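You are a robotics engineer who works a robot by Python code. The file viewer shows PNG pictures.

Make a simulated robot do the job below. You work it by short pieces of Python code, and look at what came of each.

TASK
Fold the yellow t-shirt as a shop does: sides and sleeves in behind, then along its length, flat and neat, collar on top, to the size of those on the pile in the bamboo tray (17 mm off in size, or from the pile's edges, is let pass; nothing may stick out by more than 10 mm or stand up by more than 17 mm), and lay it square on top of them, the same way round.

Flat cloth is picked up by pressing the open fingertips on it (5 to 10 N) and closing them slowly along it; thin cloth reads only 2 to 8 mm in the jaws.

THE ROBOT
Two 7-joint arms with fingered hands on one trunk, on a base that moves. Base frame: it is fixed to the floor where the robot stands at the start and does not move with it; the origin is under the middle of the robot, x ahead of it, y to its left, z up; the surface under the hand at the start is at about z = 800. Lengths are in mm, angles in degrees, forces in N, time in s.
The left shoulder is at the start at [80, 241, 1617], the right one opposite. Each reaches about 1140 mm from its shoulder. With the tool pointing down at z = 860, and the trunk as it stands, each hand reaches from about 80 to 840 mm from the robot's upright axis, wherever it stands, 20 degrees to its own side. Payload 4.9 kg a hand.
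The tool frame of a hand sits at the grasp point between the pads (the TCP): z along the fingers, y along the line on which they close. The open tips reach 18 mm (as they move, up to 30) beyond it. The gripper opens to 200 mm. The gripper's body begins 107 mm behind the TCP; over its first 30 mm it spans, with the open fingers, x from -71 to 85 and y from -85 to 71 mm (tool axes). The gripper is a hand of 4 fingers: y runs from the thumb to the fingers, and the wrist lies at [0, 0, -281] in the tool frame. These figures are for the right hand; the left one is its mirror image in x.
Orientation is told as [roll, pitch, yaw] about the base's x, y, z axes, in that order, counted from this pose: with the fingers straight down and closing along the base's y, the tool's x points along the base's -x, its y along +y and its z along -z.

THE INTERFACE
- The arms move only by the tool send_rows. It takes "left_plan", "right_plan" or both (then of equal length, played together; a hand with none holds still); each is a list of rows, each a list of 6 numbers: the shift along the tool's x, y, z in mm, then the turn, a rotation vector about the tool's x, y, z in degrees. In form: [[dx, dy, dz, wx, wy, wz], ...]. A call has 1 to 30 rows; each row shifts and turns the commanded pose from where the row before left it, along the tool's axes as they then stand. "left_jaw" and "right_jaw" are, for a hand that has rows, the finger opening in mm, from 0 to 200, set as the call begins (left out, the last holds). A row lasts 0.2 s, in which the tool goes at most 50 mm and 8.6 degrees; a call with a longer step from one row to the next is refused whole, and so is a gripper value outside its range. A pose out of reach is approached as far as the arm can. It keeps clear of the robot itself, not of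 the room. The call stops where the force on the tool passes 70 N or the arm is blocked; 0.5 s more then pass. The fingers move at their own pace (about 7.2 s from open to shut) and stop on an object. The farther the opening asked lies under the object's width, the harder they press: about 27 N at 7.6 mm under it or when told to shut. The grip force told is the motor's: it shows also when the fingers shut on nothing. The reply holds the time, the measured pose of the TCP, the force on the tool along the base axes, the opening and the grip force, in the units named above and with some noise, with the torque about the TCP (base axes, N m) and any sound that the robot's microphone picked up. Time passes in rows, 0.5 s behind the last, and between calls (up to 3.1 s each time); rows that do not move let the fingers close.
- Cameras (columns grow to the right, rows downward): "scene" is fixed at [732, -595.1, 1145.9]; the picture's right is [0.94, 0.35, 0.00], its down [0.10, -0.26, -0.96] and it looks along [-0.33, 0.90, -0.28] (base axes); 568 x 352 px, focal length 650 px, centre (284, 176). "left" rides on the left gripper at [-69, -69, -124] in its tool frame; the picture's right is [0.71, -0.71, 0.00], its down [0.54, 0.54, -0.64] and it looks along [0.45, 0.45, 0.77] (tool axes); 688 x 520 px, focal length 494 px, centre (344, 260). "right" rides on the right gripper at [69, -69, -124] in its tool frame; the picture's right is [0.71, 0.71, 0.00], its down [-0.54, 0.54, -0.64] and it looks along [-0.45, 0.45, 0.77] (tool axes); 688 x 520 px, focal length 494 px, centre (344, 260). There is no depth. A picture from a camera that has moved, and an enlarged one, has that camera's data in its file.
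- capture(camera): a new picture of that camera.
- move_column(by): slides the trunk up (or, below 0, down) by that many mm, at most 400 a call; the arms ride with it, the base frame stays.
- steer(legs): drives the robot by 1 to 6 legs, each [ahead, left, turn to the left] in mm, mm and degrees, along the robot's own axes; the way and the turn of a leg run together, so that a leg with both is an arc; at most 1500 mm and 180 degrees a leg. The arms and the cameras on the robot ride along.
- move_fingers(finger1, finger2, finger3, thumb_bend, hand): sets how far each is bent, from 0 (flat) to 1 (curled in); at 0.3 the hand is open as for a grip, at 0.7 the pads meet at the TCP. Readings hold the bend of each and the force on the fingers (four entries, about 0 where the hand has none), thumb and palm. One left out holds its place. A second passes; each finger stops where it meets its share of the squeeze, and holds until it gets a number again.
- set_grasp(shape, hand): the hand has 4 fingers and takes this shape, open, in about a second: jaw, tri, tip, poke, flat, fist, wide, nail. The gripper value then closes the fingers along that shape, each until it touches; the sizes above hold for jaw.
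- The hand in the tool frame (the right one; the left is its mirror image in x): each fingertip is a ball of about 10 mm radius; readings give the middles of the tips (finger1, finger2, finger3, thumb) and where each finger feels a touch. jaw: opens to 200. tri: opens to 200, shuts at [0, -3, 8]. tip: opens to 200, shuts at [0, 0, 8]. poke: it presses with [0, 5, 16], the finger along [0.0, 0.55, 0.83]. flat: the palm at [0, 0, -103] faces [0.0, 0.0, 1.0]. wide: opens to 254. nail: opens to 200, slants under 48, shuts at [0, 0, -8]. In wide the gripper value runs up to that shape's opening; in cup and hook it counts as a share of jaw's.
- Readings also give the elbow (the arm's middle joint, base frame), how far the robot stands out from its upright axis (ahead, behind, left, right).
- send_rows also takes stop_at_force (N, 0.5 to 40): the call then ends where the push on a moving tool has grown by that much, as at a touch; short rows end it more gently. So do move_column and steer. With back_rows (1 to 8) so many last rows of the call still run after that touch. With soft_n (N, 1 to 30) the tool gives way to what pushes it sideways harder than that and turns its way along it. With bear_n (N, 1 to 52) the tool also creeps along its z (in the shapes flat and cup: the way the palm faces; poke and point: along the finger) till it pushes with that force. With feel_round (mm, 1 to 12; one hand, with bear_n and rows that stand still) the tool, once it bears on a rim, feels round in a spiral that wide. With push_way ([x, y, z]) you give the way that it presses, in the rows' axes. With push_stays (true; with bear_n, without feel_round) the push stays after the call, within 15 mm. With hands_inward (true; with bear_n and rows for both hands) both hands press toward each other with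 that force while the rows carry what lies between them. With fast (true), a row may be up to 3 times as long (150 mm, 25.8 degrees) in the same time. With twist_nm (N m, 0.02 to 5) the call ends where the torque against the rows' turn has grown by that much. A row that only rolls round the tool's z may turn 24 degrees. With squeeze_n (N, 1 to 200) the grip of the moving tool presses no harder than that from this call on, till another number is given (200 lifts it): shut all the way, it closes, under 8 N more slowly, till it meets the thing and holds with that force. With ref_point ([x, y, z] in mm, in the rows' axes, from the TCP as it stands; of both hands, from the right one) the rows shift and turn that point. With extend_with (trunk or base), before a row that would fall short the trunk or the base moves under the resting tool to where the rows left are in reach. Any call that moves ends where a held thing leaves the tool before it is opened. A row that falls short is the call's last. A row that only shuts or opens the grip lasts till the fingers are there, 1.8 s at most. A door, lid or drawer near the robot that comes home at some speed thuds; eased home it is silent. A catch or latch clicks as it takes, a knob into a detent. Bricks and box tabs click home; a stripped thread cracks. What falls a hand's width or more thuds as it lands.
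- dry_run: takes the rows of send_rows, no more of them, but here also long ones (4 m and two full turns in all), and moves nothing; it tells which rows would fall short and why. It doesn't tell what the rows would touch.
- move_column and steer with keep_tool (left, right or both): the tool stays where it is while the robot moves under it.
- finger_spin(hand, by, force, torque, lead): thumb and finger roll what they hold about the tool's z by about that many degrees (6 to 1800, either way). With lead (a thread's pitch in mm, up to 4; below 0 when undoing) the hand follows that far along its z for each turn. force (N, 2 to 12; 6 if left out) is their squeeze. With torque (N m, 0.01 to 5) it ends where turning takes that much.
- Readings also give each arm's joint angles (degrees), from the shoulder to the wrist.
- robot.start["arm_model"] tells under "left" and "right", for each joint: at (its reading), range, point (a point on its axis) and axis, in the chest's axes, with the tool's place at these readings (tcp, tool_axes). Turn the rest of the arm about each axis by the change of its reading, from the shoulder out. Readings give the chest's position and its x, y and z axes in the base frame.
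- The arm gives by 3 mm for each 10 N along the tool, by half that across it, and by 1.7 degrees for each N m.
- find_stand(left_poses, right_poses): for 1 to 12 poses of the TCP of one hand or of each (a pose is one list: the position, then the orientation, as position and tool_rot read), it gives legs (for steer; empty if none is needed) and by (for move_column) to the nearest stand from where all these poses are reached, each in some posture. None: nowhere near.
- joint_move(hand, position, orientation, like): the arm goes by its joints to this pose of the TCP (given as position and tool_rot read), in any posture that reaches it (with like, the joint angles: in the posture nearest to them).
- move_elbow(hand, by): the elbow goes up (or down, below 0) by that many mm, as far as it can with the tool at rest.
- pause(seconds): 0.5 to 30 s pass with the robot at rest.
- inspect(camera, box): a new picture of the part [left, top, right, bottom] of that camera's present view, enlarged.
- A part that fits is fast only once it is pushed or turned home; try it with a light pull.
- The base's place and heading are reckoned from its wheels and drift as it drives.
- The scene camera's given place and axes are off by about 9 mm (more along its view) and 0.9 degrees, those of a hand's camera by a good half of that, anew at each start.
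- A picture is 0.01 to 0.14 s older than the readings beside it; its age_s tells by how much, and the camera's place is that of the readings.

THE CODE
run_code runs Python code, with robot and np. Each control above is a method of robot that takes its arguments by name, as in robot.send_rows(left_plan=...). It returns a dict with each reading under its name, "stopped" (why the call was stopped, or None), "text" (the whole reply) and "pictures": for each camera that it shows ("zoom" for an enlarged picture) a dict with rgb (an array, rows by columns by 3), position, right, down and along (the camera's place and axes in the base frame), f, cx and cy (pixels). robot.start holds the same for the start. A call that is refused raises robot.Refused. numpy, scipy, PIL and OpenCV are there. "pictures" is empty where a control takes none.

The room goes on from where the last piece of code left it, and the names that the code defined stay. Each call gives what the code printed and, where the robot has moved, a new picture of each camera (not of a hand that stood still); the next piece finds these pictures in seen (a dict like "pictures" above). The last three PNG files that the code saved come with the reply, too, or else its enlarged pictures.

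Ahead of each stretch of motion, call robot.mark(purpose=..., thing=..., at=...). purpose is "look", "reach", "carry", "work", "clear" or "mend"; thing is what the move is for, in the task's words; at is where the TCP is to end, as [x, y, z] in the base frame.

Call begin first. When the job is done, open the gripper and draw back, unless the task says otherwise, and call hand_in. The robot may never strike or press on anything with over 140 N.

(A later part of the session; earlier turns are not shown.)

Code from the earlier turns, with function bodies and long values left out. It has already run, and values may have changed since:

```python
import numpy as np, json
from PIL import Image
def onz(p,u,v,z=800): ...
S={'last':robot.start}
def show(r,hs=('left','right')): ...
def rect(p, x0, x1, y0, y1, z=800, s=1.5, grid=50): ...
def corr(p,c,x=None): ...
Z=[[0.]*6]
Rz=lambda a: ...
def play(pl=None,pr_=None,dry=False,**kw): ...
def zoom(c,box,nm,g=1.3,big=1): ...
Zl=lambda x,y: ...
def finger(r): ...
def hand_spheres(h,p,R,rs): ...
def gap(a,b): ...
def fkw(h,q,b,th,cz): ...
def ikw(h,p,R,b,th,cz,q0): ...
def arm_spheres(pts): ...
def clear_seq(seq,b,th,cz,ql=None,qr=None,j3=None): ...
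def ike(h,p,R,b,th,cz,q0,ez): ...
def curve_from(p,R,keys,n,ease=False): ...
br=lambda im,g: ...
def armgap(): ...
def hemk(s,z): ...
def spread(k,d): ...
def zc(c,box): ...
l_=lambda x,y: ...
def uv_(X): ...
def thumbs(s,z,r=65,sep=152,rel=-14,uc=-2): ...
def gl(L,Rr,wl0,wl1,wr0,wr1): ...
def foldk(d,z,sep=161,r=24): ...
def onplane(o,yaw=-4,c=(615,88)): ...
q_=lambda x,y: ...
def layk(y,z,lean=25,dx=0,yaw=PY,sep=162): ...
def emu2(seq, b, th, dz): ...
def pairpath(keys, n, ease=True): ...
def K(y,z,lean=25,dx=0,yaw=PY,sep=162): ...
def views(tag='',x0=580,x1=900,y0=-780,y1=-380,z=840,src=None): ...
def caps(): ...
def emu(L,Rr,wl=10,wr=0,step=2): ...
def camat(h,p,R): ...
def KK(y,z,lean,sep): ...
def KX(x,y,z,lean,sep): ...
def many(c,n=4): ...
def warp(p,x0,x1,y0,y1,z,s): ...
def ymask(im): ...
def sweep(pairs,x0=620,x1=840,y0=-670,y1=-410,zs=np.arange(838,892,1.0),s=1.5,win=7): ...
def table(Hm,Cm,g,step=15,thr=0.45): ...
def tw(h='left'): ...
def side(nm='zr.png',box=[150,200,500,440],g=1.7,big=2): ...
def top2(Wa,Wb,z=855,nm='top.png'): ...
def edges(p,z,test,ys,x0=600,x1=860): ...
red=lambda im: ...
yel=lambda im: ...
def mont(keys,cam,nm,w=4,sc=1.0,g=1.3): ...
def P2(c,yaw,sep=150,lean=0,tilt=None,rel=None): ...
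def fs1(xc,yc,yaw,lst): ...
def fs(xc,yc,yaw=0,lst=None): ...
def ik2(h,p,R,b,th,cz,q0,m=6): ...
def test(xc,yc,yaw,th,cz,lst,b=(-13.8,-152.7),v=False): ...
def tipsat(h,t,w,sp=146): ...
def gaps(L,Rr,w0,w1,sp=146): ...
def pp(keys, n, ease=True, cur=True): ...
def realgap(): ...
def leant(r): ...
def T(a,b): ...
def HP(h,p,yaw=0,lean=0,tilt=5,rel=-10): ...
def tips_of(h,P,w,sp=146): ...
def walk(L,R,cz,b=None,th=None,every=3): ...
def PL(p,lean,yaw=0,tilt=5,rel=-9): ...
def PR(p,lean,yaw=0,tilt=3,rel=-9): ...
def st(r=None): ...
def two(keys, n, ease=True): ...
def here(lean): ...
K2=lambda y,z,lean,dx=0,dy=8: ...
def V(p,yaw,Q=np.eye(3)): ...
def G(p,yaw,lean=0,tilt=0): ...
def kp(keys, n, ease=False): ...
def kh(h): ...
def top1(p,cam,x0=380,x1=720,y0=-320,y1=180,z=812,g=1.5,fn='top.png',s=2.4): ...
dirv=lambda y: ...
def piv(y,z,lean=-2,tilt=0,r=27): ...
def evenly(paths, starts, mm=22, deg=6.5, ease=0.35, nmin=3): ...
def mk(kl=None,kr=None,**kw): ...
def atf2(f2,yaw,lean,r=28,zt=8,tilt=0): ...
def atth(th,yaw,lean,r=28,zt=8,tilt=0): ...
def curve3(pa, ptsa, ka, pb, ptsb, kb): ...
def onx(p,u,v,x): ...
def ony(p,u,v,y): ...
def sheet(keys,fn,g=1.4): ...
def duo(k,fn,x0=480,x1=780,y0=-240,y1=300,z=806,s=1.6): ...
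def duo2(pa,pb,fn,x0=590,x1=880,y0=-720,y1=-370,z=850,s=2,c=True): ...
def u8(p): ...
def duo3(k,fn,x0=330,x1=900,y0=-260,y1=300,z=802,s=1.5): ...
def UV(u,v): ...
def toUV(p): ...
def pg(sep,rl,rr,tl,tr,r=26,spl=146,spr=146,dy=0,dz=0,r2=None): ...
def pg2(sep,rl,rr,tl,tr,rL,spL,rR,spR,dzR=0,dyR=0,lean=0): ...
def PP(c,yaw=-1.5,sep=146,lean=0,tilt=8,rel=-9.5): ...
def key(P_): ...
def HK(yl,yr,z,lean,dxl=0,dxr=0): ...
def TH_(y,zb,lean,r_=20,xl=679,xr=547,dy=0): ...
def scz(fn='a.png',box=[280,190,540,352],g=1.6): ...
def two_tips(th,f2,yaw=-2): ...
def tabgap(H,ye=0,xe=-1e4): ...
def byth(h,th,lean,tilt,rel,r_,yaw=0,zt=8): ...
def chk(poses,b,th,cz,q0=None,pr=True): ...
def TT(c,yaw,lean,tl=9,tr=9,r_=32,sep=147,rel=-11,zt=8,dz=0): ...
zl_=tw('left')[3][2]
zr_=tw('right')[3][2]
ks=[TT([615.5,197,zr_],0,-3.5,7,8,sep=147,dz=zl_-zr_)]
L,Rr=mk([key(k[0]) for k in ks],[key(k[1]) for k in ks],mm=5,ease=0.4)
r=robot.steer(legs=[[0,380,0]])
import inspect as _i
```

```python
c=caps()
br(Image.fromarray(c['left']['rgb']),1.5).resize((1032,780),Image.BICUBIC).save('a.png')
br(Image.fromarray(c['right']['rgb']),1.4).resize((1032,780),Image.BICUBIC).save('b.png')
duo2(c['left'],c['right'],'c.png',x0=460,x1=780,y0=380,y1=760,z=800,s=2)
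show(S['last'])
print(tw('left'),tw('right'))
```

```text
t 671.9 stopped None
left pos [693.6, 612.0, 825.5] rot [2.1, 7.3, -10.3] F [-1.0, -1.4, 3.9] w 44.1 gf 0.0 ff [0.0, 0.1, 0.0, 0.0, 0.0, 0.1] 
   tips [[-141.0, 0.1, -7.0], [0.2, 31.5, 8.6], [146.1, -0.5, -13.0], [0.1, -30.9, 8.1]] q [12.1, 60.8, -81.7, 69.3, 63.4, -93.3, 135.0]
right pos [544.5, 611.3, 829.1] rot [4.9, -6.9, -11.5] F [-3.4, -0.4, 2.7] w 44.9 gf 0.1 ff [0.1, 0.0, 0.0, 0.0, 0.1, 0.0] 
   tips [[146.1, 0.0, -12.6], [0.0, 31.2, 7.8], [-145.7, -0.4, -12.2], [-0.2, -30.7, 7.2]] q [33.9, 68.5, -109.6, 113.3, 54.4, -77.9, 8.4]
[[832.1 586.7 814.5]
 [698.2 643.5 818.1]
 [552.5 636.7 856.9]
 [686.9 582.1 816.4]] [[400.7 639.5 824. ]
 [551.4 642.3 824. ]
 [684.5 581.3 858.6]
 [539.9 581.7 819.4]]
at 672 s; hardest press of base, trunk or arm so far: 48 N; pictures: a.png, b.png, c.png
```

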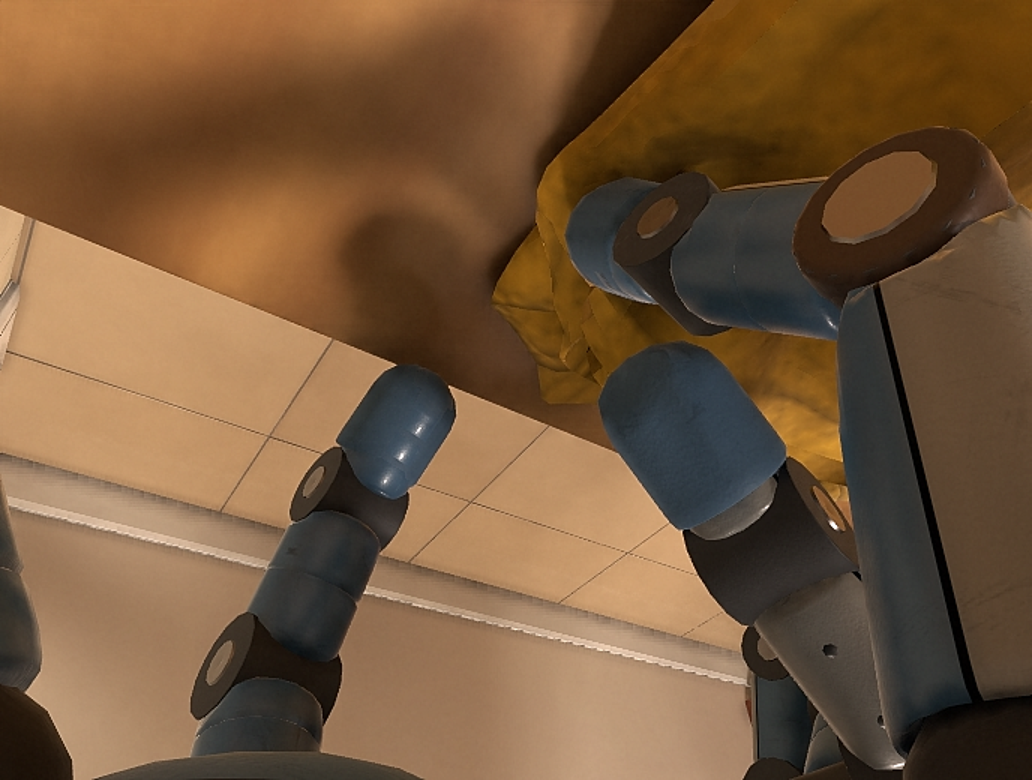

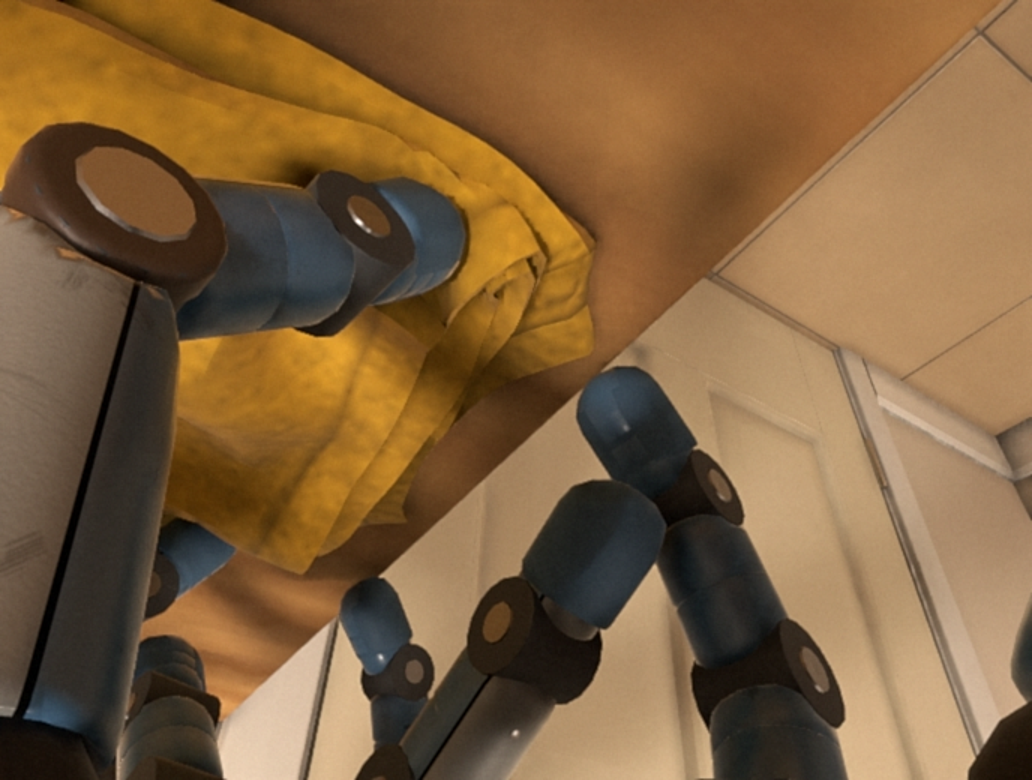

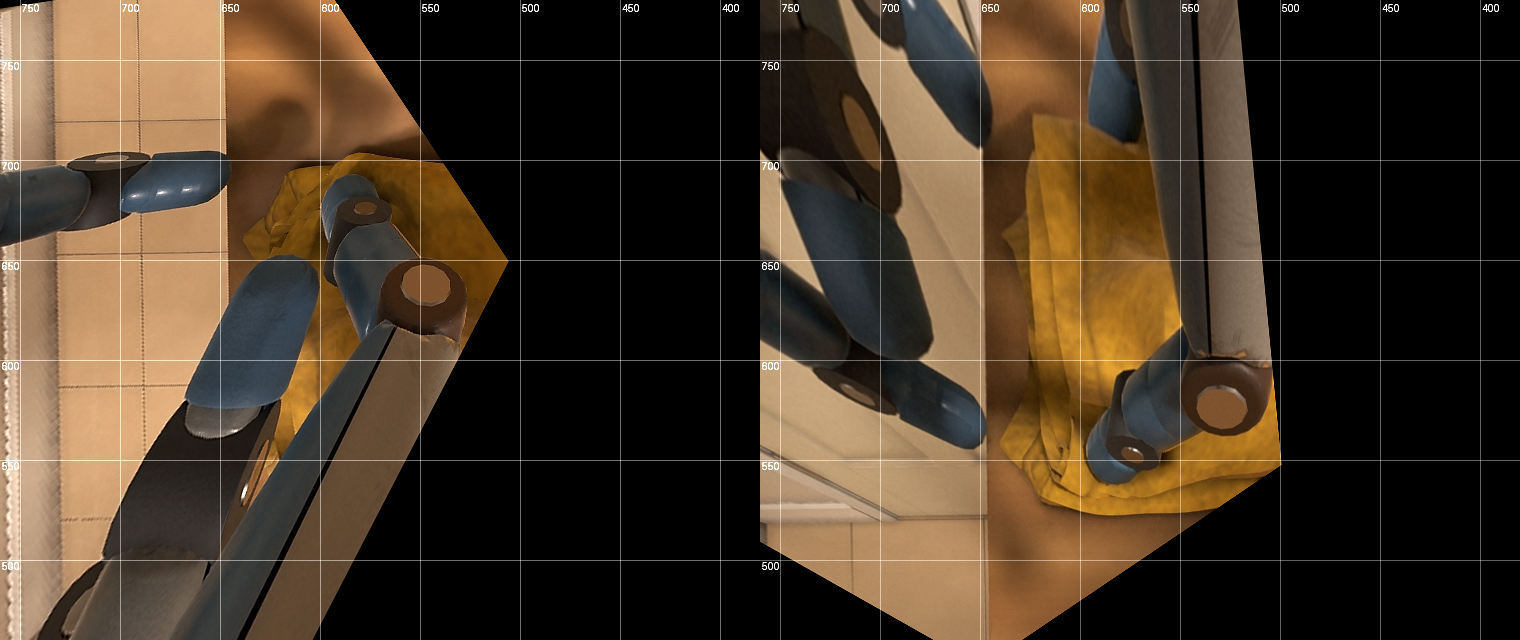

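```python
zl=zoom('left',[300,90,470,300],'a.png',g=1.9,big=1.6)
zr=zoom('right',[250,90,430,300],'b.png',g=1.4,big=1.6)
ql=corr(zl,'left');qr=corr(zr,'right')
a=br(rect(ql,640,720,550,660,z=812,s=6,grid=10),1.9);b=br(rect(qr,505,585,550,660,z=812,s=6,grid=10),1.4)
im=Image.new('RGB',(a.width*2,a.height));im.paste(a,(0,0));im.paste(b,(a.width,0));im.save('c.png')
print(ql['position'],qr['position'],zl['rgb'].shape,zr['rgb'].shape)
L_=corr(c['left'],'left');R_=corr(c['right'],'right')
for u,v in [(30,216),(330,338),(548,424),(610,448)]: print(onz(L_,u/1.5,v/1.5,800).round(1))
for u,v in [(975,28),(710,277),(470,493),(335,617)]: print(onz(R_,u/1.5,v/1.5,800).round(1))
```

```text
[761.82001403 524.02725819 937.42312042] [450.42942055 551.12110811 937.20669116] (520, 688, 3) (520, 688, 3)
[787.4 647.8 800. ]
[721.1 647.2 800. ]
[654.8 645.7 800. ]
[632.1 645.  800. ]
[454.5 645.5 800. ]
[521.9 647.5 800. ]
[633.6 648.  800. ]
[750.9 649.5 800. ]
at 672 s; hardest press of base, trunk or arm so far: 48 N; pictures: a.png, b.png, c.png
```

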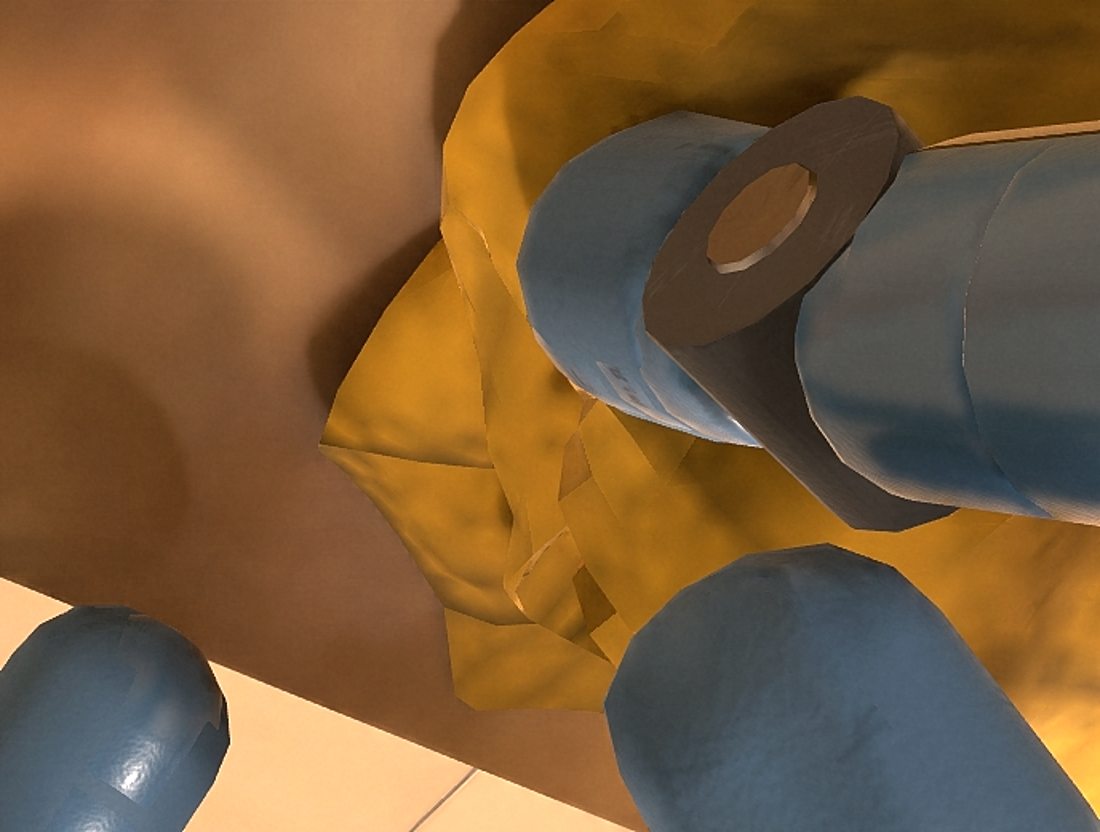

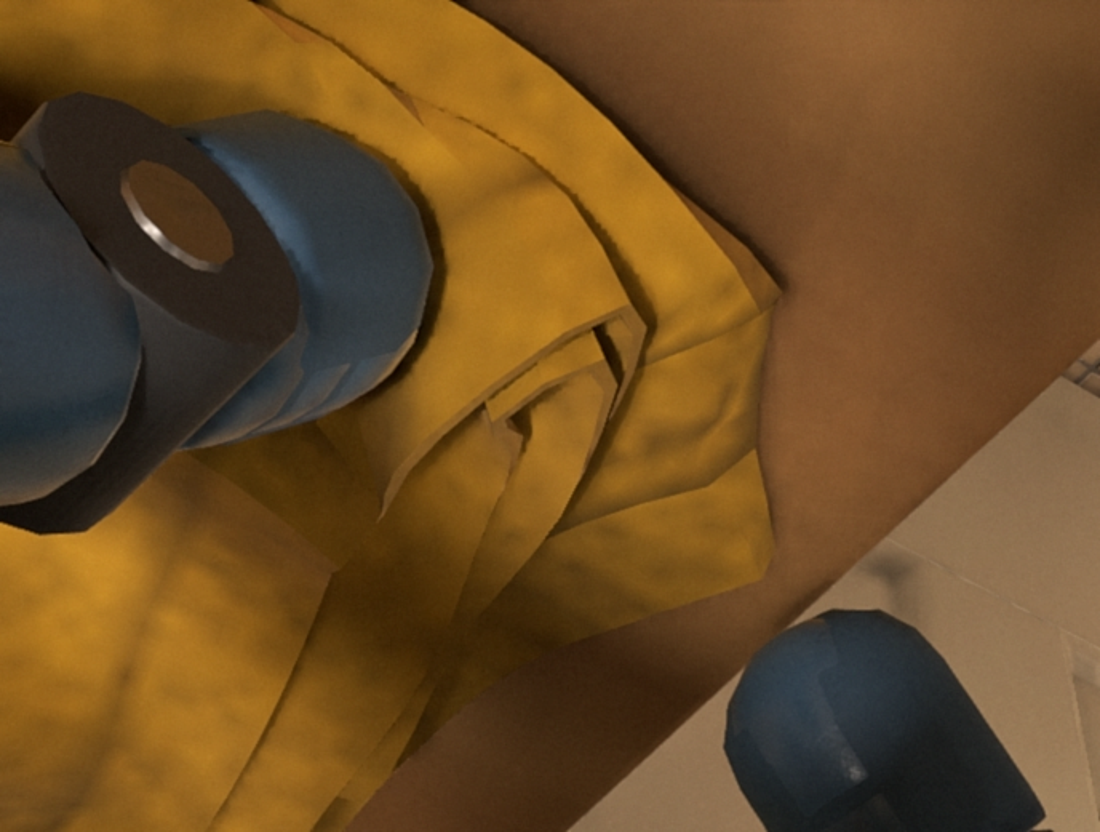

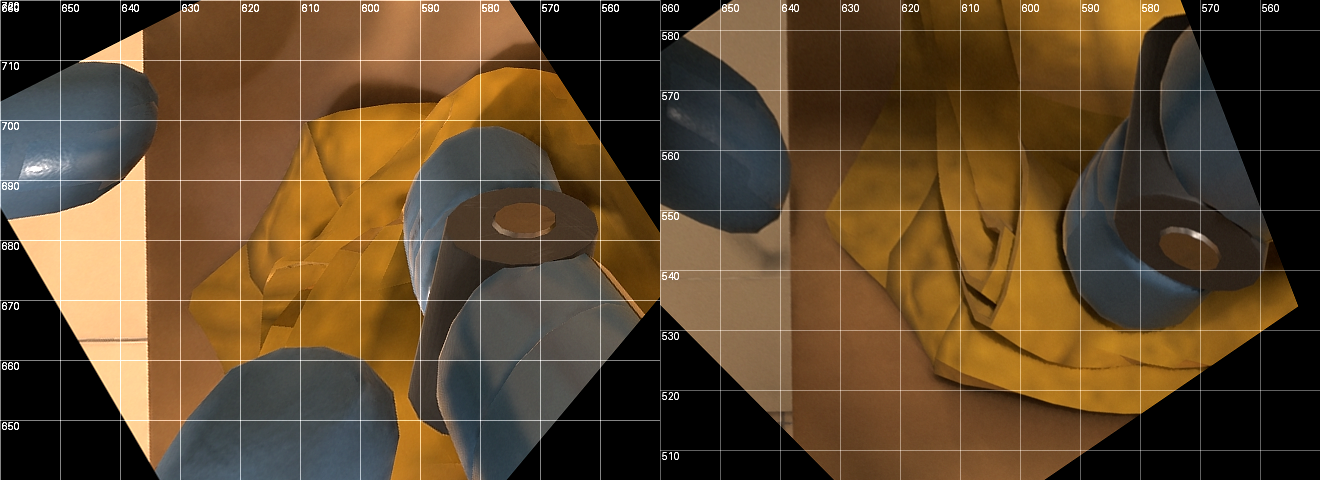

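```python
for u,v in [(838,348),(900,380),(1028,440),(715,280),(975,30),(1030,65)]: print('R',onz(R_,u/1.5,v/1.5,0).round(0))
for u,v in [(0,455),(740,680),(750,690),(0,320)]: print('L',onz(L_,u/1.5,v/1.5,0).round(0))
r=S['last'];print([ (k,r[k]) for k in r if 'stands' in k or 'out' in k.split()]);print(r['text'][-900:])
```

```text
R [ 927. 1505.   -0.]
R [ 917. 1664.    0.]
R [ 883. 2018.    0.]
R [ 938. 1220.   -0.]
R [ 479. 1198.    0.]
R [ 466. 1293.    0.]
L [ 883. 1962.    0.]
L [-1306.  2074.     0.]
L [-1406.  2120.     0.]
L [ 938. 1598.    0.]
[('stands out', [860.0, 300.0, 370.0, 510.0])]
t angles: [12.1, 60.8, -81.7, 69.3, 63.4, -93.3, 135.0]
left_elbow: [458.0, 914.0, 1151.0]
right_position: [544.5, 611.3, 829.1]
right_tool_rot: [4.9, -6.9, -11.5]
right_contact_force: [-3.4, -0.4, 2.7]
right_ft_torque: [0.07, -0.71, 0.01]
right_grip_width: 44.9
right_gripper_force: 0.1
right_shape: tip
right_bend: [0.0, 0.61, 0.0, 0.61]
right_finger forces: [0.1, 0.0, 0.0, 0.0, 0.1, 0.0]
right_fingertips: [[146.1, 0.0, -12.6], [0.0, 31.2, 7.8], [-145.7, -0.4, -12.2], [-0.2, -30.7, 7.2]]
right_joint angles: [33.9, 68.5, -109.6, 113.3, 54.4, -77.9, 8.4]
right_elbow: [435.0, 193.0, 1187.0]
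trunk travel left (down, up): [-381.0, 459.0]
robot x, y, heading: [-11.1, 627.9, 0.8]
stands out: [860.0, 300.0, 370.0, 510.0]
chest position: [-5.4, 625.3, 1363.5]
chest axes: [[0.9999, 0.0104, -0.0049], [-0.0104, 0.9999, 0.0005], [0.0049, -0.0005, 1.0]]
hardest press of base, trunk or arm so far: 48 N
at 672 s; hardest press of base, trunk or arm so far: 48 N; pictures: none, as the robot has not moved
```

```python
robot.mark(purpose='reach',thing='yellow t-shirt',at=[693,600,826])
A=TT([612.9,581,828],0.5,-3.5,7,8,32,147,-11);B=TT([612.4,570.5,832],0.5,-2,7,8,32,147,-11)
L,R=mk([key(A[0]),key(B[0])],[key(A[1]),key(B[1])],mm=8,deg=3)
print(len(L))
r=play(L,R)
print(tw('left'),tw('right'))
c=caps()
zl=zoom('left',[290,60,480,330],'a.png',g=1.9,big=1.5)
zr=zoom('right',[240,60,440,330],'b.png',g=1.4,big=1.5)
ql=corr(zl,'left');qr=corr(zr,'right')
a=br(rect(ql,640,720,540,650,z=815,s=6,grid=10),1.9);b=br(rect(qr,505,585,540,650,z=812,s=6,grid=10),1.4)
im=Image.new('RGB',(a.width*2,a.height));im.paste(a,(0,0));im.paste(b,(a.width,0));im.save('c.png')
```

```text
3
t 672.9 stopped None
left pos [693.0, 601.9, 839.9] rot [0.8, 7.1, -10.3] F [-1.0, -1.4, 1.0] w 44.1 gf 0.1 ff [0.0, 0.1, 0.0, 0.0, 0.1, 0.0] 
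   tips [[-141.0, 0.1, -7.0], [0.2, 31.5, 8.6], [146.1, -0.5, -13.0], [0.1, -31.7, 7.9]] q [12.0, 61.0, -80.4, 70.5, 63.9, -94.0, 135.5]
right pos [544.0, 600.3, 842.2] rot [3.7, -7.6, -10.9] F [-1.7, 2.3, -0.6] w 43.5 gf 0.0 ff [0.0, 0.1, 0.0, 0.1, 0.0, 0.0] 
   tips [[146.1, 0.0, -12.6], [0.0, 31.2, 7.8], [-145.7, -0.4, -12.2], [-0.4, -31.7, 7.9]] q [34.5, 69.8, -109.3, 115.1, 55.0, -79.7, 8.5]
[[831.5 576.7 829.4]
 [697.5 633.2 831.8]
 [551.8 626.9 870.9]
 [686.2 571.  831.6]] [[400.  627.2 835.3]
 [550.7 631.2 836.5]
 [684.  572.1 873.5]
 [539.8 569.4 832.4]]
at 673 s; hardest press of base, trunk or arm so far: 48 N; pictures: scene, right, left, a.png, b.png, c.png
```

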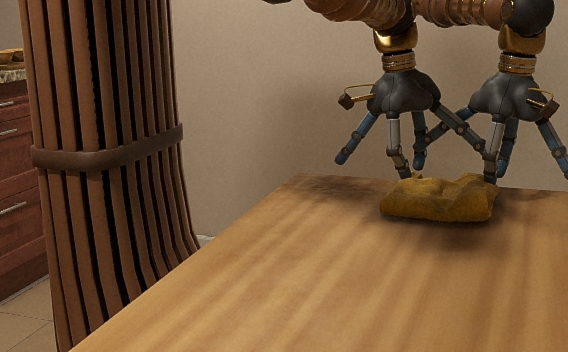

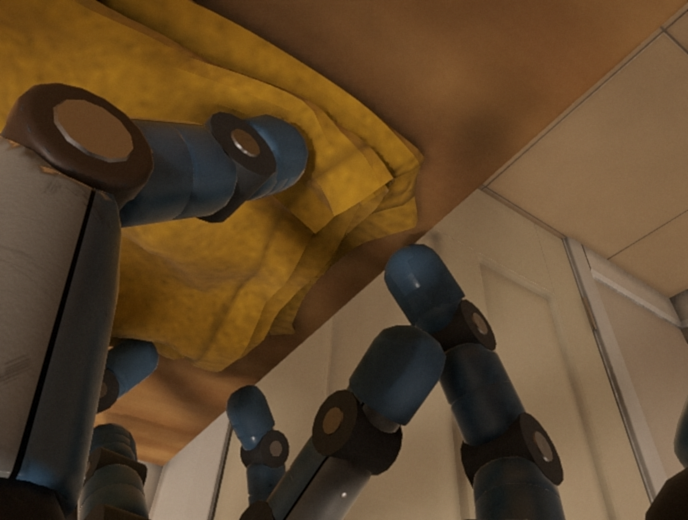

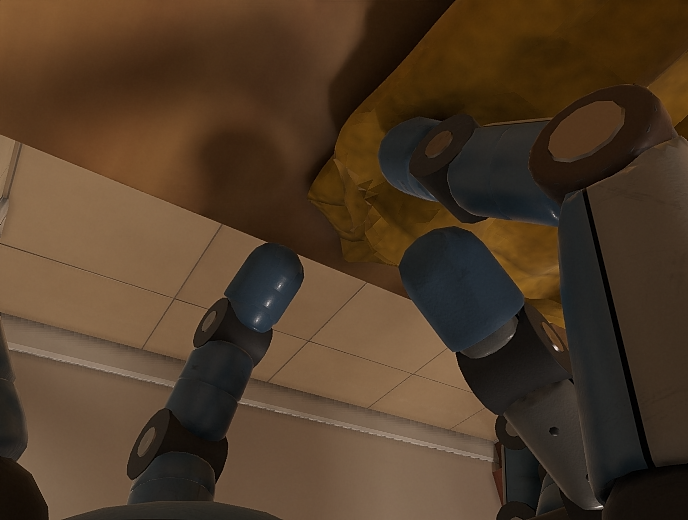

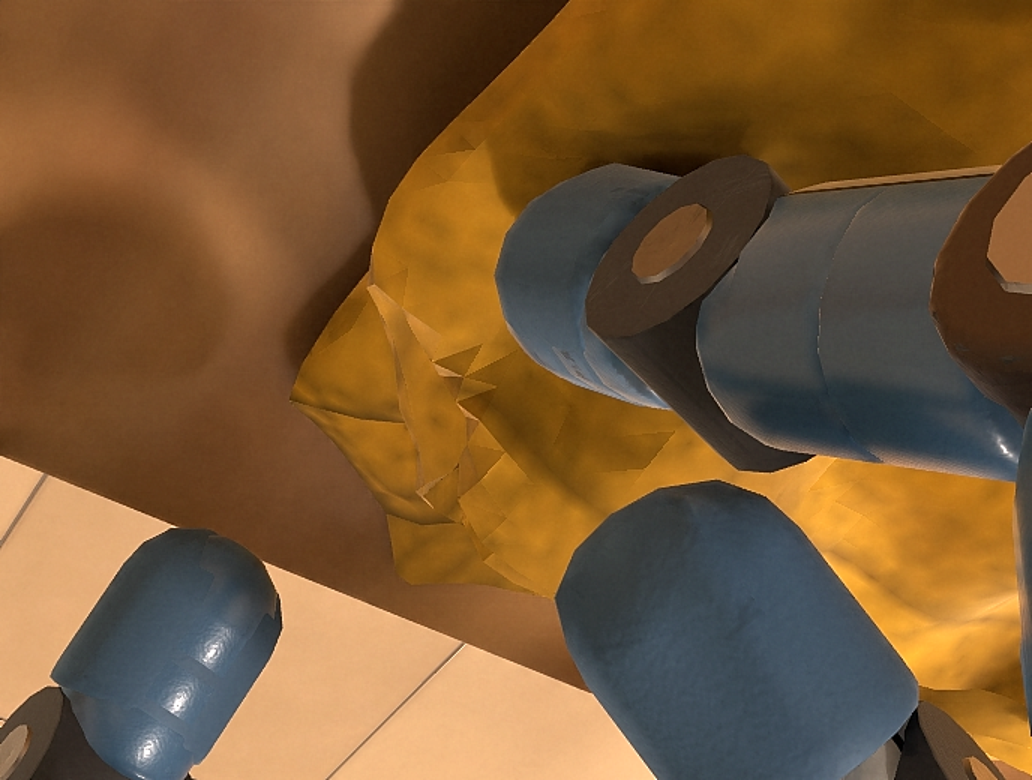

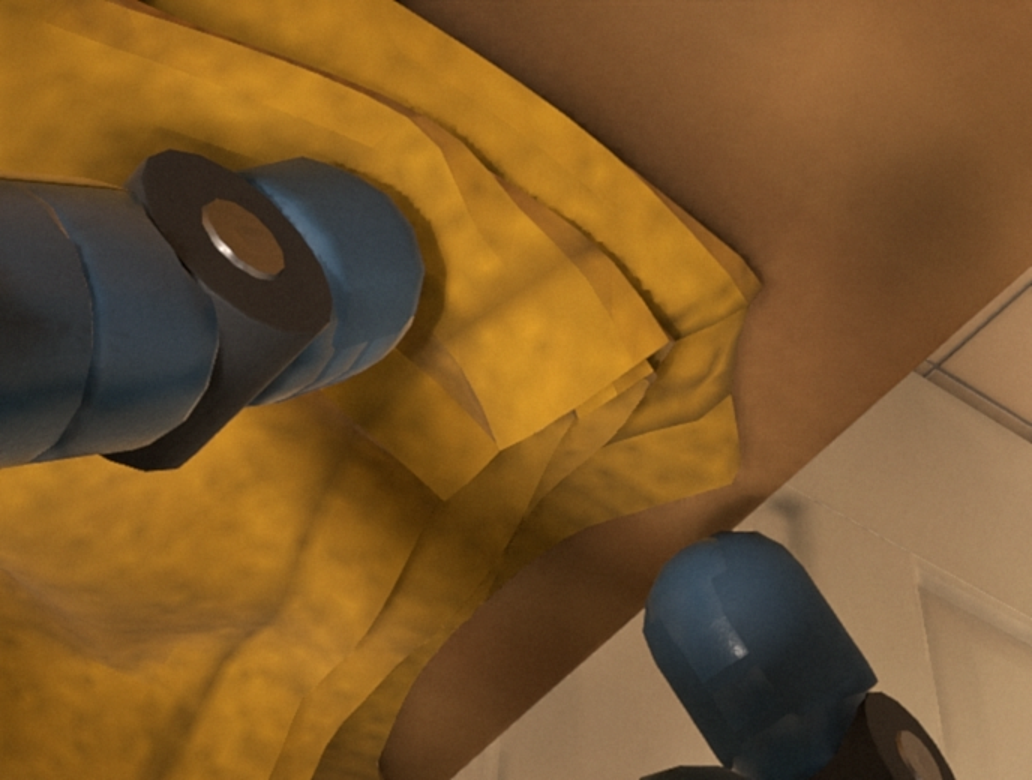

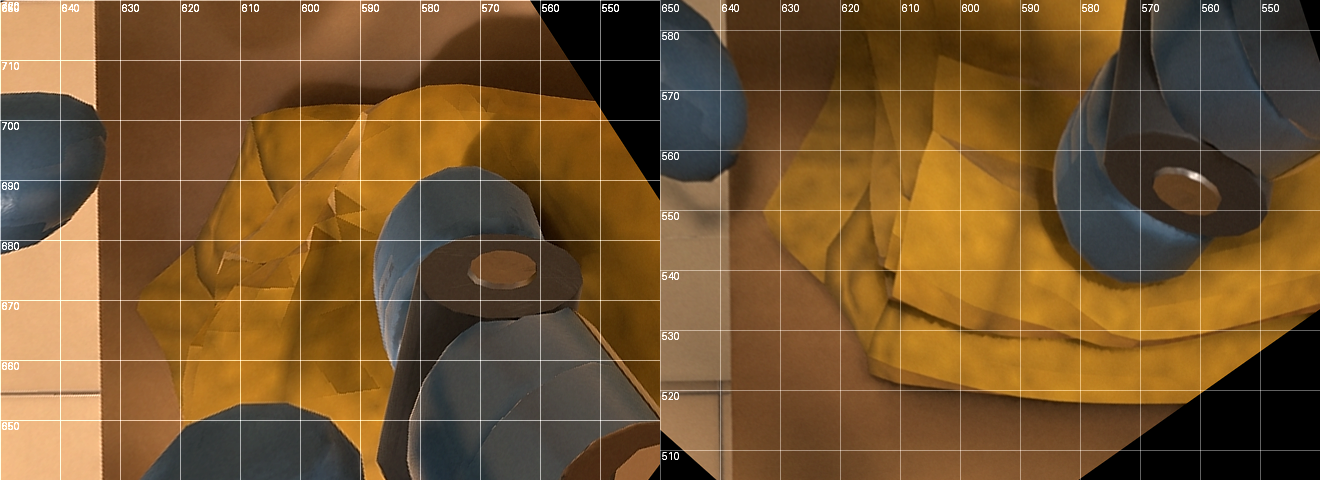

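```python
def cfg(ty,lean,d,tl=8,tr=8,tz=817.3,xc=612.6,sep=147): return TT([xc,ty,tz],0.5,lean,tl,tr,d/2,sep,-11)
def rep(ty,lean,d,tl=8,tr=8,ye=647.5):
    P_=cfg(ty,lean,d,tl,tr);H=[hand_spheres(h,*p,[146,d/2]*2) for h,p in zip(('left','right'),P_)]
    t=[tips_of(h,p,d-20) for h,p in zip(('left','right'),P_)]
    H2=[h_[np.linalg.norm(h_[:,:3]-t_[3],axis=1)>30] for h_,t_ in zip(H,t)]
    print(ty,lean,d,tl,tr,'tab',[round(tabgap(h_,ye),1) for h_ in H2],'hh',round(gap(*H),1),'f2',t[0][1],t[1][1],'outer',t[0][0],t[1][0]);return P_
PS=[rep(*a) for a in [(571,0,90,7,8),(616,0,90,7,8),(619,15,90,7,8),(622,30,90,7,8),(625,42,90,6,8),(627,48,76,6,8),(630,50,60,7,8),(636,50,44,9,9),(644,48,27,12,12),(646,48,22,12,13)]]
q=chk(PS[1:],(-11,673),0.8,1363)
```

```text
571 0 90 7 8 tab [np.float64(7.6), np.float64(7.4)] hh 10.7 f2 [702.4 660.1 815.2] [555.3 658.9 819.7] outer [554.2 642.5 853.6] [402.3 641.2 818.4]
616 0 90 7 8 tab [np.float64(7.6), np.float64(31.8)] hh 10.7 f2 [702.4 705.1 815.2] [555.3 703.9 819.7] outer [554.2 687.5 853.6] [402.3 686.2 818.4]
619 15 90 7 8 tab [np.float64(3.4), np.float64(28.5)] hh 10.7 f2 [702.4 704.6 792.4] [555.4 704.5 796.7] outer [554.1 697.5 833.7] [402.3 687.  799.7]
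622 30 90 7 8 tab [np.float64(-0.7), np.float64(24.6)] hh 10.7 f2 [702.5 698.3 771.3] [555.4 699.2 775.2] outer [554.1 702.  812.7] [402.4 683.1 782.2]
625 42 90 6 8 tab [np.float64(-1.6), np.float64(18.9)] hh 10.0 f2 [702.6 690.2 756.9] [555.5 691.8 760. ] outer [553.5 700.7 794.3] [402.4 677.4 769.9]
627 48 76 6 8 tab [np.float64(2.1), np.float64(10.9)] hh 5.3 f2 [700.1 676.6 760.8] [553.  677.9 763.2] outer [552.3 695.4 791.7] [401.2 669.4 769.5]
630 50 60 7 8 tab [np.float64(6.2), np.float64(7.0)] hh 2.3 f2 [697.1 667.5 771.3] [550.1 668.5 773.2] outer [551.4 694.4 796.9] [399.7 665.5 773.8]
636 50 44 9 9 tab [np.float64(5.0), np.float64(5.7)] hh 1.9 f2 [694.2 663.5 783.4] [547.1 664.2 785.1] outer [551.3 699.1 806.1] [398.3 664.4 778.1]
644 48 27 12 12 tab [np.float64(6.8), np.float64(3.9)] hh 2.2 f2 [691.  661.6 796.9] [544.  661.9 798.3] outer [552.  707.3 819.4] [397.1 662.4 780.3]
646 48 22 12 13 tab [np.float64(11.8), np.float64(2.4)] hh 1.4 f2 [690.1 660.5 800.7] [543.1 660.5 801.9] outer [551.6 707.7 821.3] [396.9 660.9 780.4]
  e0/0 g93 L[13, 60, -80, 69, 64, -91, 132] elb[454, 968, 1144] R[31, 69, -110, 111, 55, -80, 9] elb[447, 258, 1190]
  e0/0 g75 L[21, 54, -77, 73, 67, -84, 124] elb[421, 1014, 1108] R[19, 70, -110, 103, 58, -91, 12] elb[479, 338, 1199]
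  e0/0 g50 L[27, 48, -73, 72, 73, -78, 113] elb[385, 1035, 1072] R[8, 70, -112, 93, 61, -101, 12] elb[488, 417, 1196]
  e0/0 g26 L[29, 42, -69, 70, 80, -74, 101] elb[356, 1039, 1045] R[0, 69, -114, 83, 63, -107, 10] elb[482, 478, 1186]
  e0/0 g18 L[30, 40, -67, 68, 84, -73, 96] elb[347, 1036, 1035] R[-4, 70, -117, 78, 67, -109, 10] elb[481, 508, 1192]
  e0/0 g18 L[29, 40, -66, 66, 86, -74, 94] elb[348, 1033, 1035] R[-6, 71, -119, 78, 69, -109, 11] elb[482, 518, 1201]
  e0/0 g22 L[28, 42, -65, 65, 88, -76, 94] elb[356, 1032, 1042] R[-6, 72, -120, 79, 70, -109, 12] elb[485, 518, 1207]
  e0/0 g36 L[26, 44, -66, 63, 88, -79, 95] elb[371, 1029, 1055] R[-5, 73, -120, 84, 68, -108, 14] elb[489, 510, 1215]
  e0/0 g39 L[27, 44, -66, 64, 88, -79, 95] elb[370, 1030, 1055] R[-5, 73, -120, 85, 67, -108, 15] elb[490, 509, 1217]
at 673 s; hardest press of base, trunk or arm so far: 48 N; pictures: none, as the robot has not moved
```

```python
PS=[rep(*a) for a in [(571,0,90,6,8),(612,0,90,5,8),(619,15,90,4,8),(622,30,90,3,8),(625,42,90,3,8),(627,48,76,4,8),(630,50,60,6,8),(636,50,44,9,9),(644,48,27,12,12),(646,48,22,12,13)]]
up=[PP([618,700,900],0.5,148,35,13,-11),PP([618,700,1000],0.5,148,15,14,-11),PP([618,700,1055],0.5,148,0,14,-11)]
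for b,th in [((-11,730),0.8),((-11,790),0.8),((-11,850),0.8)]:
    print(b,th);q=chk([PS[i] for i in (0,1,3,4,5,6,9)]+up,b,th,1363)
```

```text
571 0 90 6 8 tab [np.float64(9.0), np.float64(7.4)] hh 10.0 f2 [702.4 660.1 815.5] [555.3 658.9 819.7] outer [553.6 642.5 851.3] [402.3 641.2 818.4]
612 0 90 5 8 tab [np.float64(13.0), np.float64(28.3)] hh 9.1 f2 [702.4 701.1 815.8] [555.3 699.9 819.7] outer [553.  683.5 849. ] [402.3 682.2 818.4]
619 15 90 4 8 tab [np.float64(11.1), np.float64(28.5)] hh 8.3 f2 [702.5 704.8 793.3] [555.4 704.5 796.7] outer [552.4 695.7 827. ] [402.3 687.  799.7]
622 30 90 3 8 tab [np.float64(8.6), np.float64(24.6)] hh 6.9 f2 [702.6 698.8 772.3] [555.4 699.2 775.2] outer [551.9 697.4 804.7] [402.4 683.1 782.2]
625 42 90 3 8 tab [np.float64(4.3), np.float64(18.9)] hh 6.9 f2 [702.7 690.8 757.5] [555.5 691.8 760. ] outer [552.  696.1 789.2] [402.4 677.4 769.9]
627 48 76 4 8 tab [np.float64(5.6), np.float64(10.9)] hh 3.2 f2 [700.1 676.9 761.2] [553.  677.9 763.2] outer [551.2 691.9 788.6] [401.2 669.4 769.5]
630 50 60 6 8 tab [np.float64(7.9), np.float64(7.0)] hh 0.6 f2 [697.2 667.7 771.4] [550.1 668.5 773.2] outer [550.8 692.6 795.4] [399.7 665.5 773.8]
636 50 44 9 9 tab [np.float64(5.0), np.float64(5.7)] hh 1.9 f2 [694.2 663.5 783.4] [547.1 664.2 785.1] outer [551.3 699.1 806.1] [398.3 664.4 778.1]
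644 48 27 12 12 tab [np.float64(6.8), np.float64(3.9)] hh 2.2 f2 [691.  661.6 796.9] [544.  661.9 798.3] outer [552.  707.3 819.4] [397.1 662.4 780.3]
646 48 22 12 13 tab [np.float64(11.8), np.float64(2.4)] hh 1.4 f2 [690.1 660.5 800.7] [543.1 660.5 801.9] outer [551.6 707.7 821.3] [396.9 660.9 780.4]
(-11, 730) 0.8
  e0/0 g96 L[0, 62, -78, 58, 65, -88, 135] elb[465, 934, 1161] R[44, 72, -115, 117, 55, -76, 3] elb[403, 227, 1212]
  e0/0 g93 L[6, 61, -79, 65, 63, -89, 136] elb[461, 978, 1152] R[39, 71, -113, 115, 55, -78, 5] elb[423, 261, 1203]
  e0/0 g56 L[23, 47, -73, 74, 69, -73, 119] elb[389, 1069, 1068] R[16, 71, -115, 99, 59, -100, 12] elb[486, 420, 1203]
  e0/0 g36 L[26, 42, -70, 71, 76, -68, 107] elb[360, 1074, 1040] R[7, 70, -117, 90, 61, -107, 11] elb[487, 481, 1191]
  e0/0 g31 L[25, 40, -67, 69, 82, -68, 100] elb[353, 1069, 1033] R[3, 70, -119, 86, 64, -109, 11] elb[488, 509, 1195]
  e0/0 g31 L[24, 41, -65, 66, 85, -69, 98] elb[358, 1065, 1036] R[2, 72, -121, 85, 67, -109, 12] elb[491, 519, 1204]
  e0/0 g57 L[21, 45, -65, 62, 88, -75, 97] elb[384, 1057, 1058] R[3, 73, -122, 92, 64, -109, 15] elb[496, 510, 1217]
  e0/0 g80 L[24, 53, -68, 74, 83, -85, 115] elb[412, 1093, 1105] R[9, 79, -112, 104, 66, -108, 17] elb[510, 468, 1268]
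  e0/0 g130 L[17, 66, -70, 76, 82, -98, 132] elb[473, 1065, 1198] R[23, 83, -100, 120, 68, -102, 17] elb[497, 357, 1307]
  e0/0 g127 L[10, 75, -73, 72, 82, -109, 139] elb[500, 1018, 1262] R[34, 82, -91, 127, 69, -95, 14] elb[467, 285, 1303]
(-11, 790) 0.8
  e0/0 g94 L[-10, 64, -76, 47, 67, -86, 134] elb[461, 928, 1178] R[52, 75, -117, 119, 55, -73, -2] elb[371, 243, 1230]
  e0/0 g94 L[-3, 62, -78, 56, 65, -87, 136] elb[465, 979, 1165] R[47, 73, -116, 118, 55, -75, 1] elb[394, 273, 1219]
  e0/0 g66 L[15, 48, -72, 70, 69, -70, 122] elb[407, 1088, 1077] R[23, 73, -119, 104, 57, -98, 11] elb[476, 425, 1213]
  e0/0 g49 L[18, 43, -68, 68, 76, -65, 110] elb[378, 1098, 1047] R[15, 71, -120, 96, 59, -106, 11] elb[485, 485, 1200]
  e0/0 g43 L[18, 41, -65, 66, 81, -64, 103] elb[369, 1094, 1039] R[11, 71, -122, 92, 61, -109, 11] elb[487, 510, 1197]
  e0/0 g45 L[17, 42, -64, 63, 85, -66, 100] elb[374, 1089, 1042] R[10, 72, -124, 92, 63, -109, 12] elb[492, 521, 1206]
  e0/0 g72 L[14, 46, -63, 59, 88, -72, 99] elb[398, 1079, 1065] R[11, 74, -125, 98, 60, -109, 15] elb[495, 511, 1219]
  e0/0 g94 L[18, 53, -67, 71, 83, -82, 117] elb[427, 1114, 1110] R[17, 80, -114, 110, 63, -108, 16] elb[503, 467, 1268]
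  e0/0 g137 L[11, 67, -69, 71, 82, -97, 134] elb[484, 1076, 1206] R[32, 84, -101, 125, 66, -101, 13] elb[473, 357, 1307]
  e0/0 g131 L[3, 76, -72, 65, 82, -107, 139] elb[505, 1023, 1270] R[42, 82, -91, 131, 69, -94, 9] elb[431, 287, 1302]
(-11, 850) 0.8
  e0/0 g84 L[-23, 68, -73, 29, 70, -82, 129] elb[439, 900, 1205] R[58, 78, -119, 119, 56, -69, -7] elb[336, 265, 1249]
  e0/0 g91 L[-13, 65, -76, 45, 67, -84, 134] elb[458, 970, 1184] R[54, 76, -118, 119, 55, -72, -4] elb[361, 290, 1237]
  e0/0 g73 L[7, 50, -70, 64, 69, -67, 124] elb[422, 1101, 1090] R[30, 75, -122, 108, 55, -96, 9] elb[461, 433, 1226]
  e0/0 g59 L[10, 45, -66, 63, 76, -62, 112] elb[394, 1117, 1058] R[22, 73, -124, 101, 56, -104, 10] elb[477, 492, 1210]
  e0/0 g54 L[10, 43, -63, 61, 81, -61, 105] elb[386, 1114, 1049] R[19, 72, -125, 97, 57, -108, 10] elb[481, 515, 1204]
  e0/0 g57 L[9, 43, -61, 58, 85, -62, 101] elb[389, 1109, 1052] R[18, 72, -126, 97, 58, -109, 11] elb[484, 522, 1207]
  e0/0 g84 L[6, 47, -61, 53, 89, -69, 100] elb[410, 1095, 1076] R[19, 74, -127, 103, 55, -109, 13] elb[486, 511, 1220]
  e0/0 g105 L[11, 55, -66, 66, 82, -80, 119] elb[440, 1130, 1119] R[25, 80, -116, 115, 59, -107, 13] elb[487, 467, 1268]
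  e0/0 g141 L[3, 69, -68, 65, 82, -95, 134] elb[490, 1084, 1217] R[40, 84, -102, 129, 64, -100, 9] elb[440, 358, 1307]
  e0/0 g133 L[-5, 78, -71, 56, 81, -106, 139] elb[502, 1023, 1282] R[51, 82, -92, 134, 69, -92, 3] elb[385, 295, 1301]
at 673 s; hardest press of base, trunk or arm so far: 48 N; pictures: none, as the robot has not moved
```

```python
def cfg2(ty,lean,d,tl,tr,rl,rr,tz=817.3,xc=612.6,sep=147,yaw=0.5,tyl=None):
    u=Rz(yaw)@np.array([1.,0,0]);c=np.array([xc,ty,tz])
    return byth('left',c+u*sep/2,lean,tl,rl,d/2,yaw),byth('right',c-u*sep/2,lean,tr,rr,d/2,yaw)
def sc2(a,ye=647.5,**kw):
    P_=cfg2(*a,**kw);d=a[2];H=[hand_spheres(h,*p,[146,d/2]*2) for h,p in zip(('left','right'),P_)]
    t=[tips_of(h,p,d-20) for h,p in zip(('left','right'),P_)]
    H2=[h_[np.linalg.norm(h_[:,:3]-t_[3],axis=1)>30] for h_,t_ in zip(H,t)]
    return [round(float(tabgap(h_,ye)),1) for h_ in H2]+[round(float(gap(*H)),1)]
import itertools
for ty,lean,d in [(625,42,90),(628,48,76),(632,50,60),(637,50,44),(642,50,34),(645,48,27),(647,48,22)]:
    best=[]
    for tl,tr,rl,rr in itertools.product([3,5,7,9,11,13,15],[6,8,10,12,14],[-9,-11,-13],[-9,-11,-13]):
        s=sc2((ty,lean,d,tl,tr,rl,rr));best.append((min(s),tl,tr,rl,rr,s))
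    best.sort(reverse=True);print(ty,lean,d,best[:4])
```

```text
625 42 90 [(4.3, 3, 14, -11, -9, [4.3, 5.4, 4.9]), (4.3, 3, 14, -11, -11, [4.3, 9.4, 5.7]), (4.3, 3, 14, -11, -13, [4.3, 13.3, 5.2]), (4.3, 3, 12, -11, -9, [4.3, 8.7, 5.4])]
628 48 76 [(4.0, 7, 6, -13, -9, [4.2, 12.1, 4.0]), (3.8, 7, 8, -13, -9, [4.2, 8.5, 3.8]), (3.8, 5, 10, -11, -9, [3.8, 4.8, 4.6]), (3.8, 5, 10, -11, -11, [3.8, 8.3, 3.9])]
632 50 60 [(4.2, 9, 6, -13, -9, [6.8, 9.4, 4.2]), (4.1, 9, 8, -13, -9, [6.8, 5.7, 4.1]), (3.9, 5, 6, -9, -9, [5.6, 9.4, 3.9]), (3.7, 5, 8, -9, -9, [5.6, 5.7, 3.7])]
637 50 44 [(5.0, 11, 10, -11, -11, [5.6, 5.0, 5.1]), (4.9, 9, 8, -9, -9, [5.0, 5.4, 4.9]), (4.7, 13, 10, -13, -11, [5.1, 5.0, 4.7]), (4.7, 11, 8, -11, -9, [5.6, 5.4, 4.7])]
642 50 34 [(3.3, 15, 10, -13, -9, [4.0, 3.3, 5.7]), (3.3, 13, 10, -11, -9, [4.5, 3.3, 5.9]), (3.3, 13, 10, -13, -9, [4.2, 3.3, 3.9]), (3.3, 11, 10, -9, -9, [5.0, 3.3, 5.8])]
645 48 27 [(4.5, 15, 14, -11, -13, [4.8, 4.8, 4.5]), (4.4, 13, 14, -9, -13, [4.4, 4.8, 4.7]), (4.4, 13, 12, -9, -11, [4.4, 4.9, 4.5]), (4.3, 15, 12, -11, -11, [4.8, 4.9, 4.3])]
647 48 22 [(3.4, 13, 14, -9, -13, [6.3, 5.1, 3.4]), (3.4, 13, 12, -9, -11, [6.3, 5.2, 3.4]), (3.2, 15, 14, -11, -13, [6.7, 5.1, 3.2]), (3.2, 15, 12, -11, -11, [6.7, 5.2, 3.2])]
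at 673 s; hardest press of base, trunk or arm so far: 48 N; pictures: none, as the robot has not moved
```

```python
robot.mark(purpose='reach',thing='yellow t-shirt',at=[693,602,840])
r=robot.steer(legs=[[0,155,0]],keep_tool='both');show(r);print(r['robot x, y, heading'],r['chest position'],leant(r));print(tw('left'),tw('right'));_=realgap()
c=caps();L_=corr(c['left'],'left');R_=corr(c['right'],'right')
a=br(rect(L_,640,720,540,660,z=815,s=6,grid=10),1.9);b=br(rect(R_,505,585,540,660,z=812,s=6,grid=10),1.4)
im=Image.new('RGB',(a.width*2,a.height));im.paste(a,(0,0));im.paste(b,(a.width,0));im.save('c.png')
duo2(c['left'],c['right'],'b.png',x0=460,x1=780,y0=480,y1=700,z=800,s=3)
```

```text
t 676.5 stopped None
left pos [692.7, 607.7, 839.5] rot [0.8, 7.1, -10.3] F [-0.5, 0.2, 1.5] w 44.3 gf 0.0 ff [0.0, 0.1, 0.1, 0.0, 0.0, 0.0] 
   tips [[-141.0, 0.1, -7.0], [0.2, 31.5, 8.6], [146.1, -0.5, -13.0], [0.1, -31.7, 7.9]] q [-10.8, 65.6, -75.5, 47.2, 66.9, -88.8, 135.2]
right pos [543.2, 606.7, 841.9] rot [3.7, -7.6, -10.9] F [-1.7, 1.1, 0.8] w 43.5 gf 0.1 ff [0.0, 0.0, 0.0, 0.0, 0.0, 0.0] 
   tips [[146.1, 0.0, -12.6], [0.0, 31.2, 7.8], [-145.7, -0.4, -12.2], [-0.4, -31.7, 7.9]] q [54.0, 75.5, -115.6, 121.2, 55.9, -72.6, -3.0]
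[-16.3, 784.5, 0.7] [-7.5, 783.9, 1363.3] []
[[831.2 582.5 829. ]
 [697.2 639.  831.4]
 [551.5 632.7 870.5]
 [685.9 576.8 831.2]] [[399.2 633.6 835. ]
 [549.9 637.6 836.2]
 [683.2 578.5 873.2]
 [539.  575.8 832.1]]
Larm 96 Rarm 159 hands 2 fk err [8, 7]
at 677 s; hardest press of base, trunk or arm so far: 48 N; pictures: scene, right, left, c.png, b.png
```

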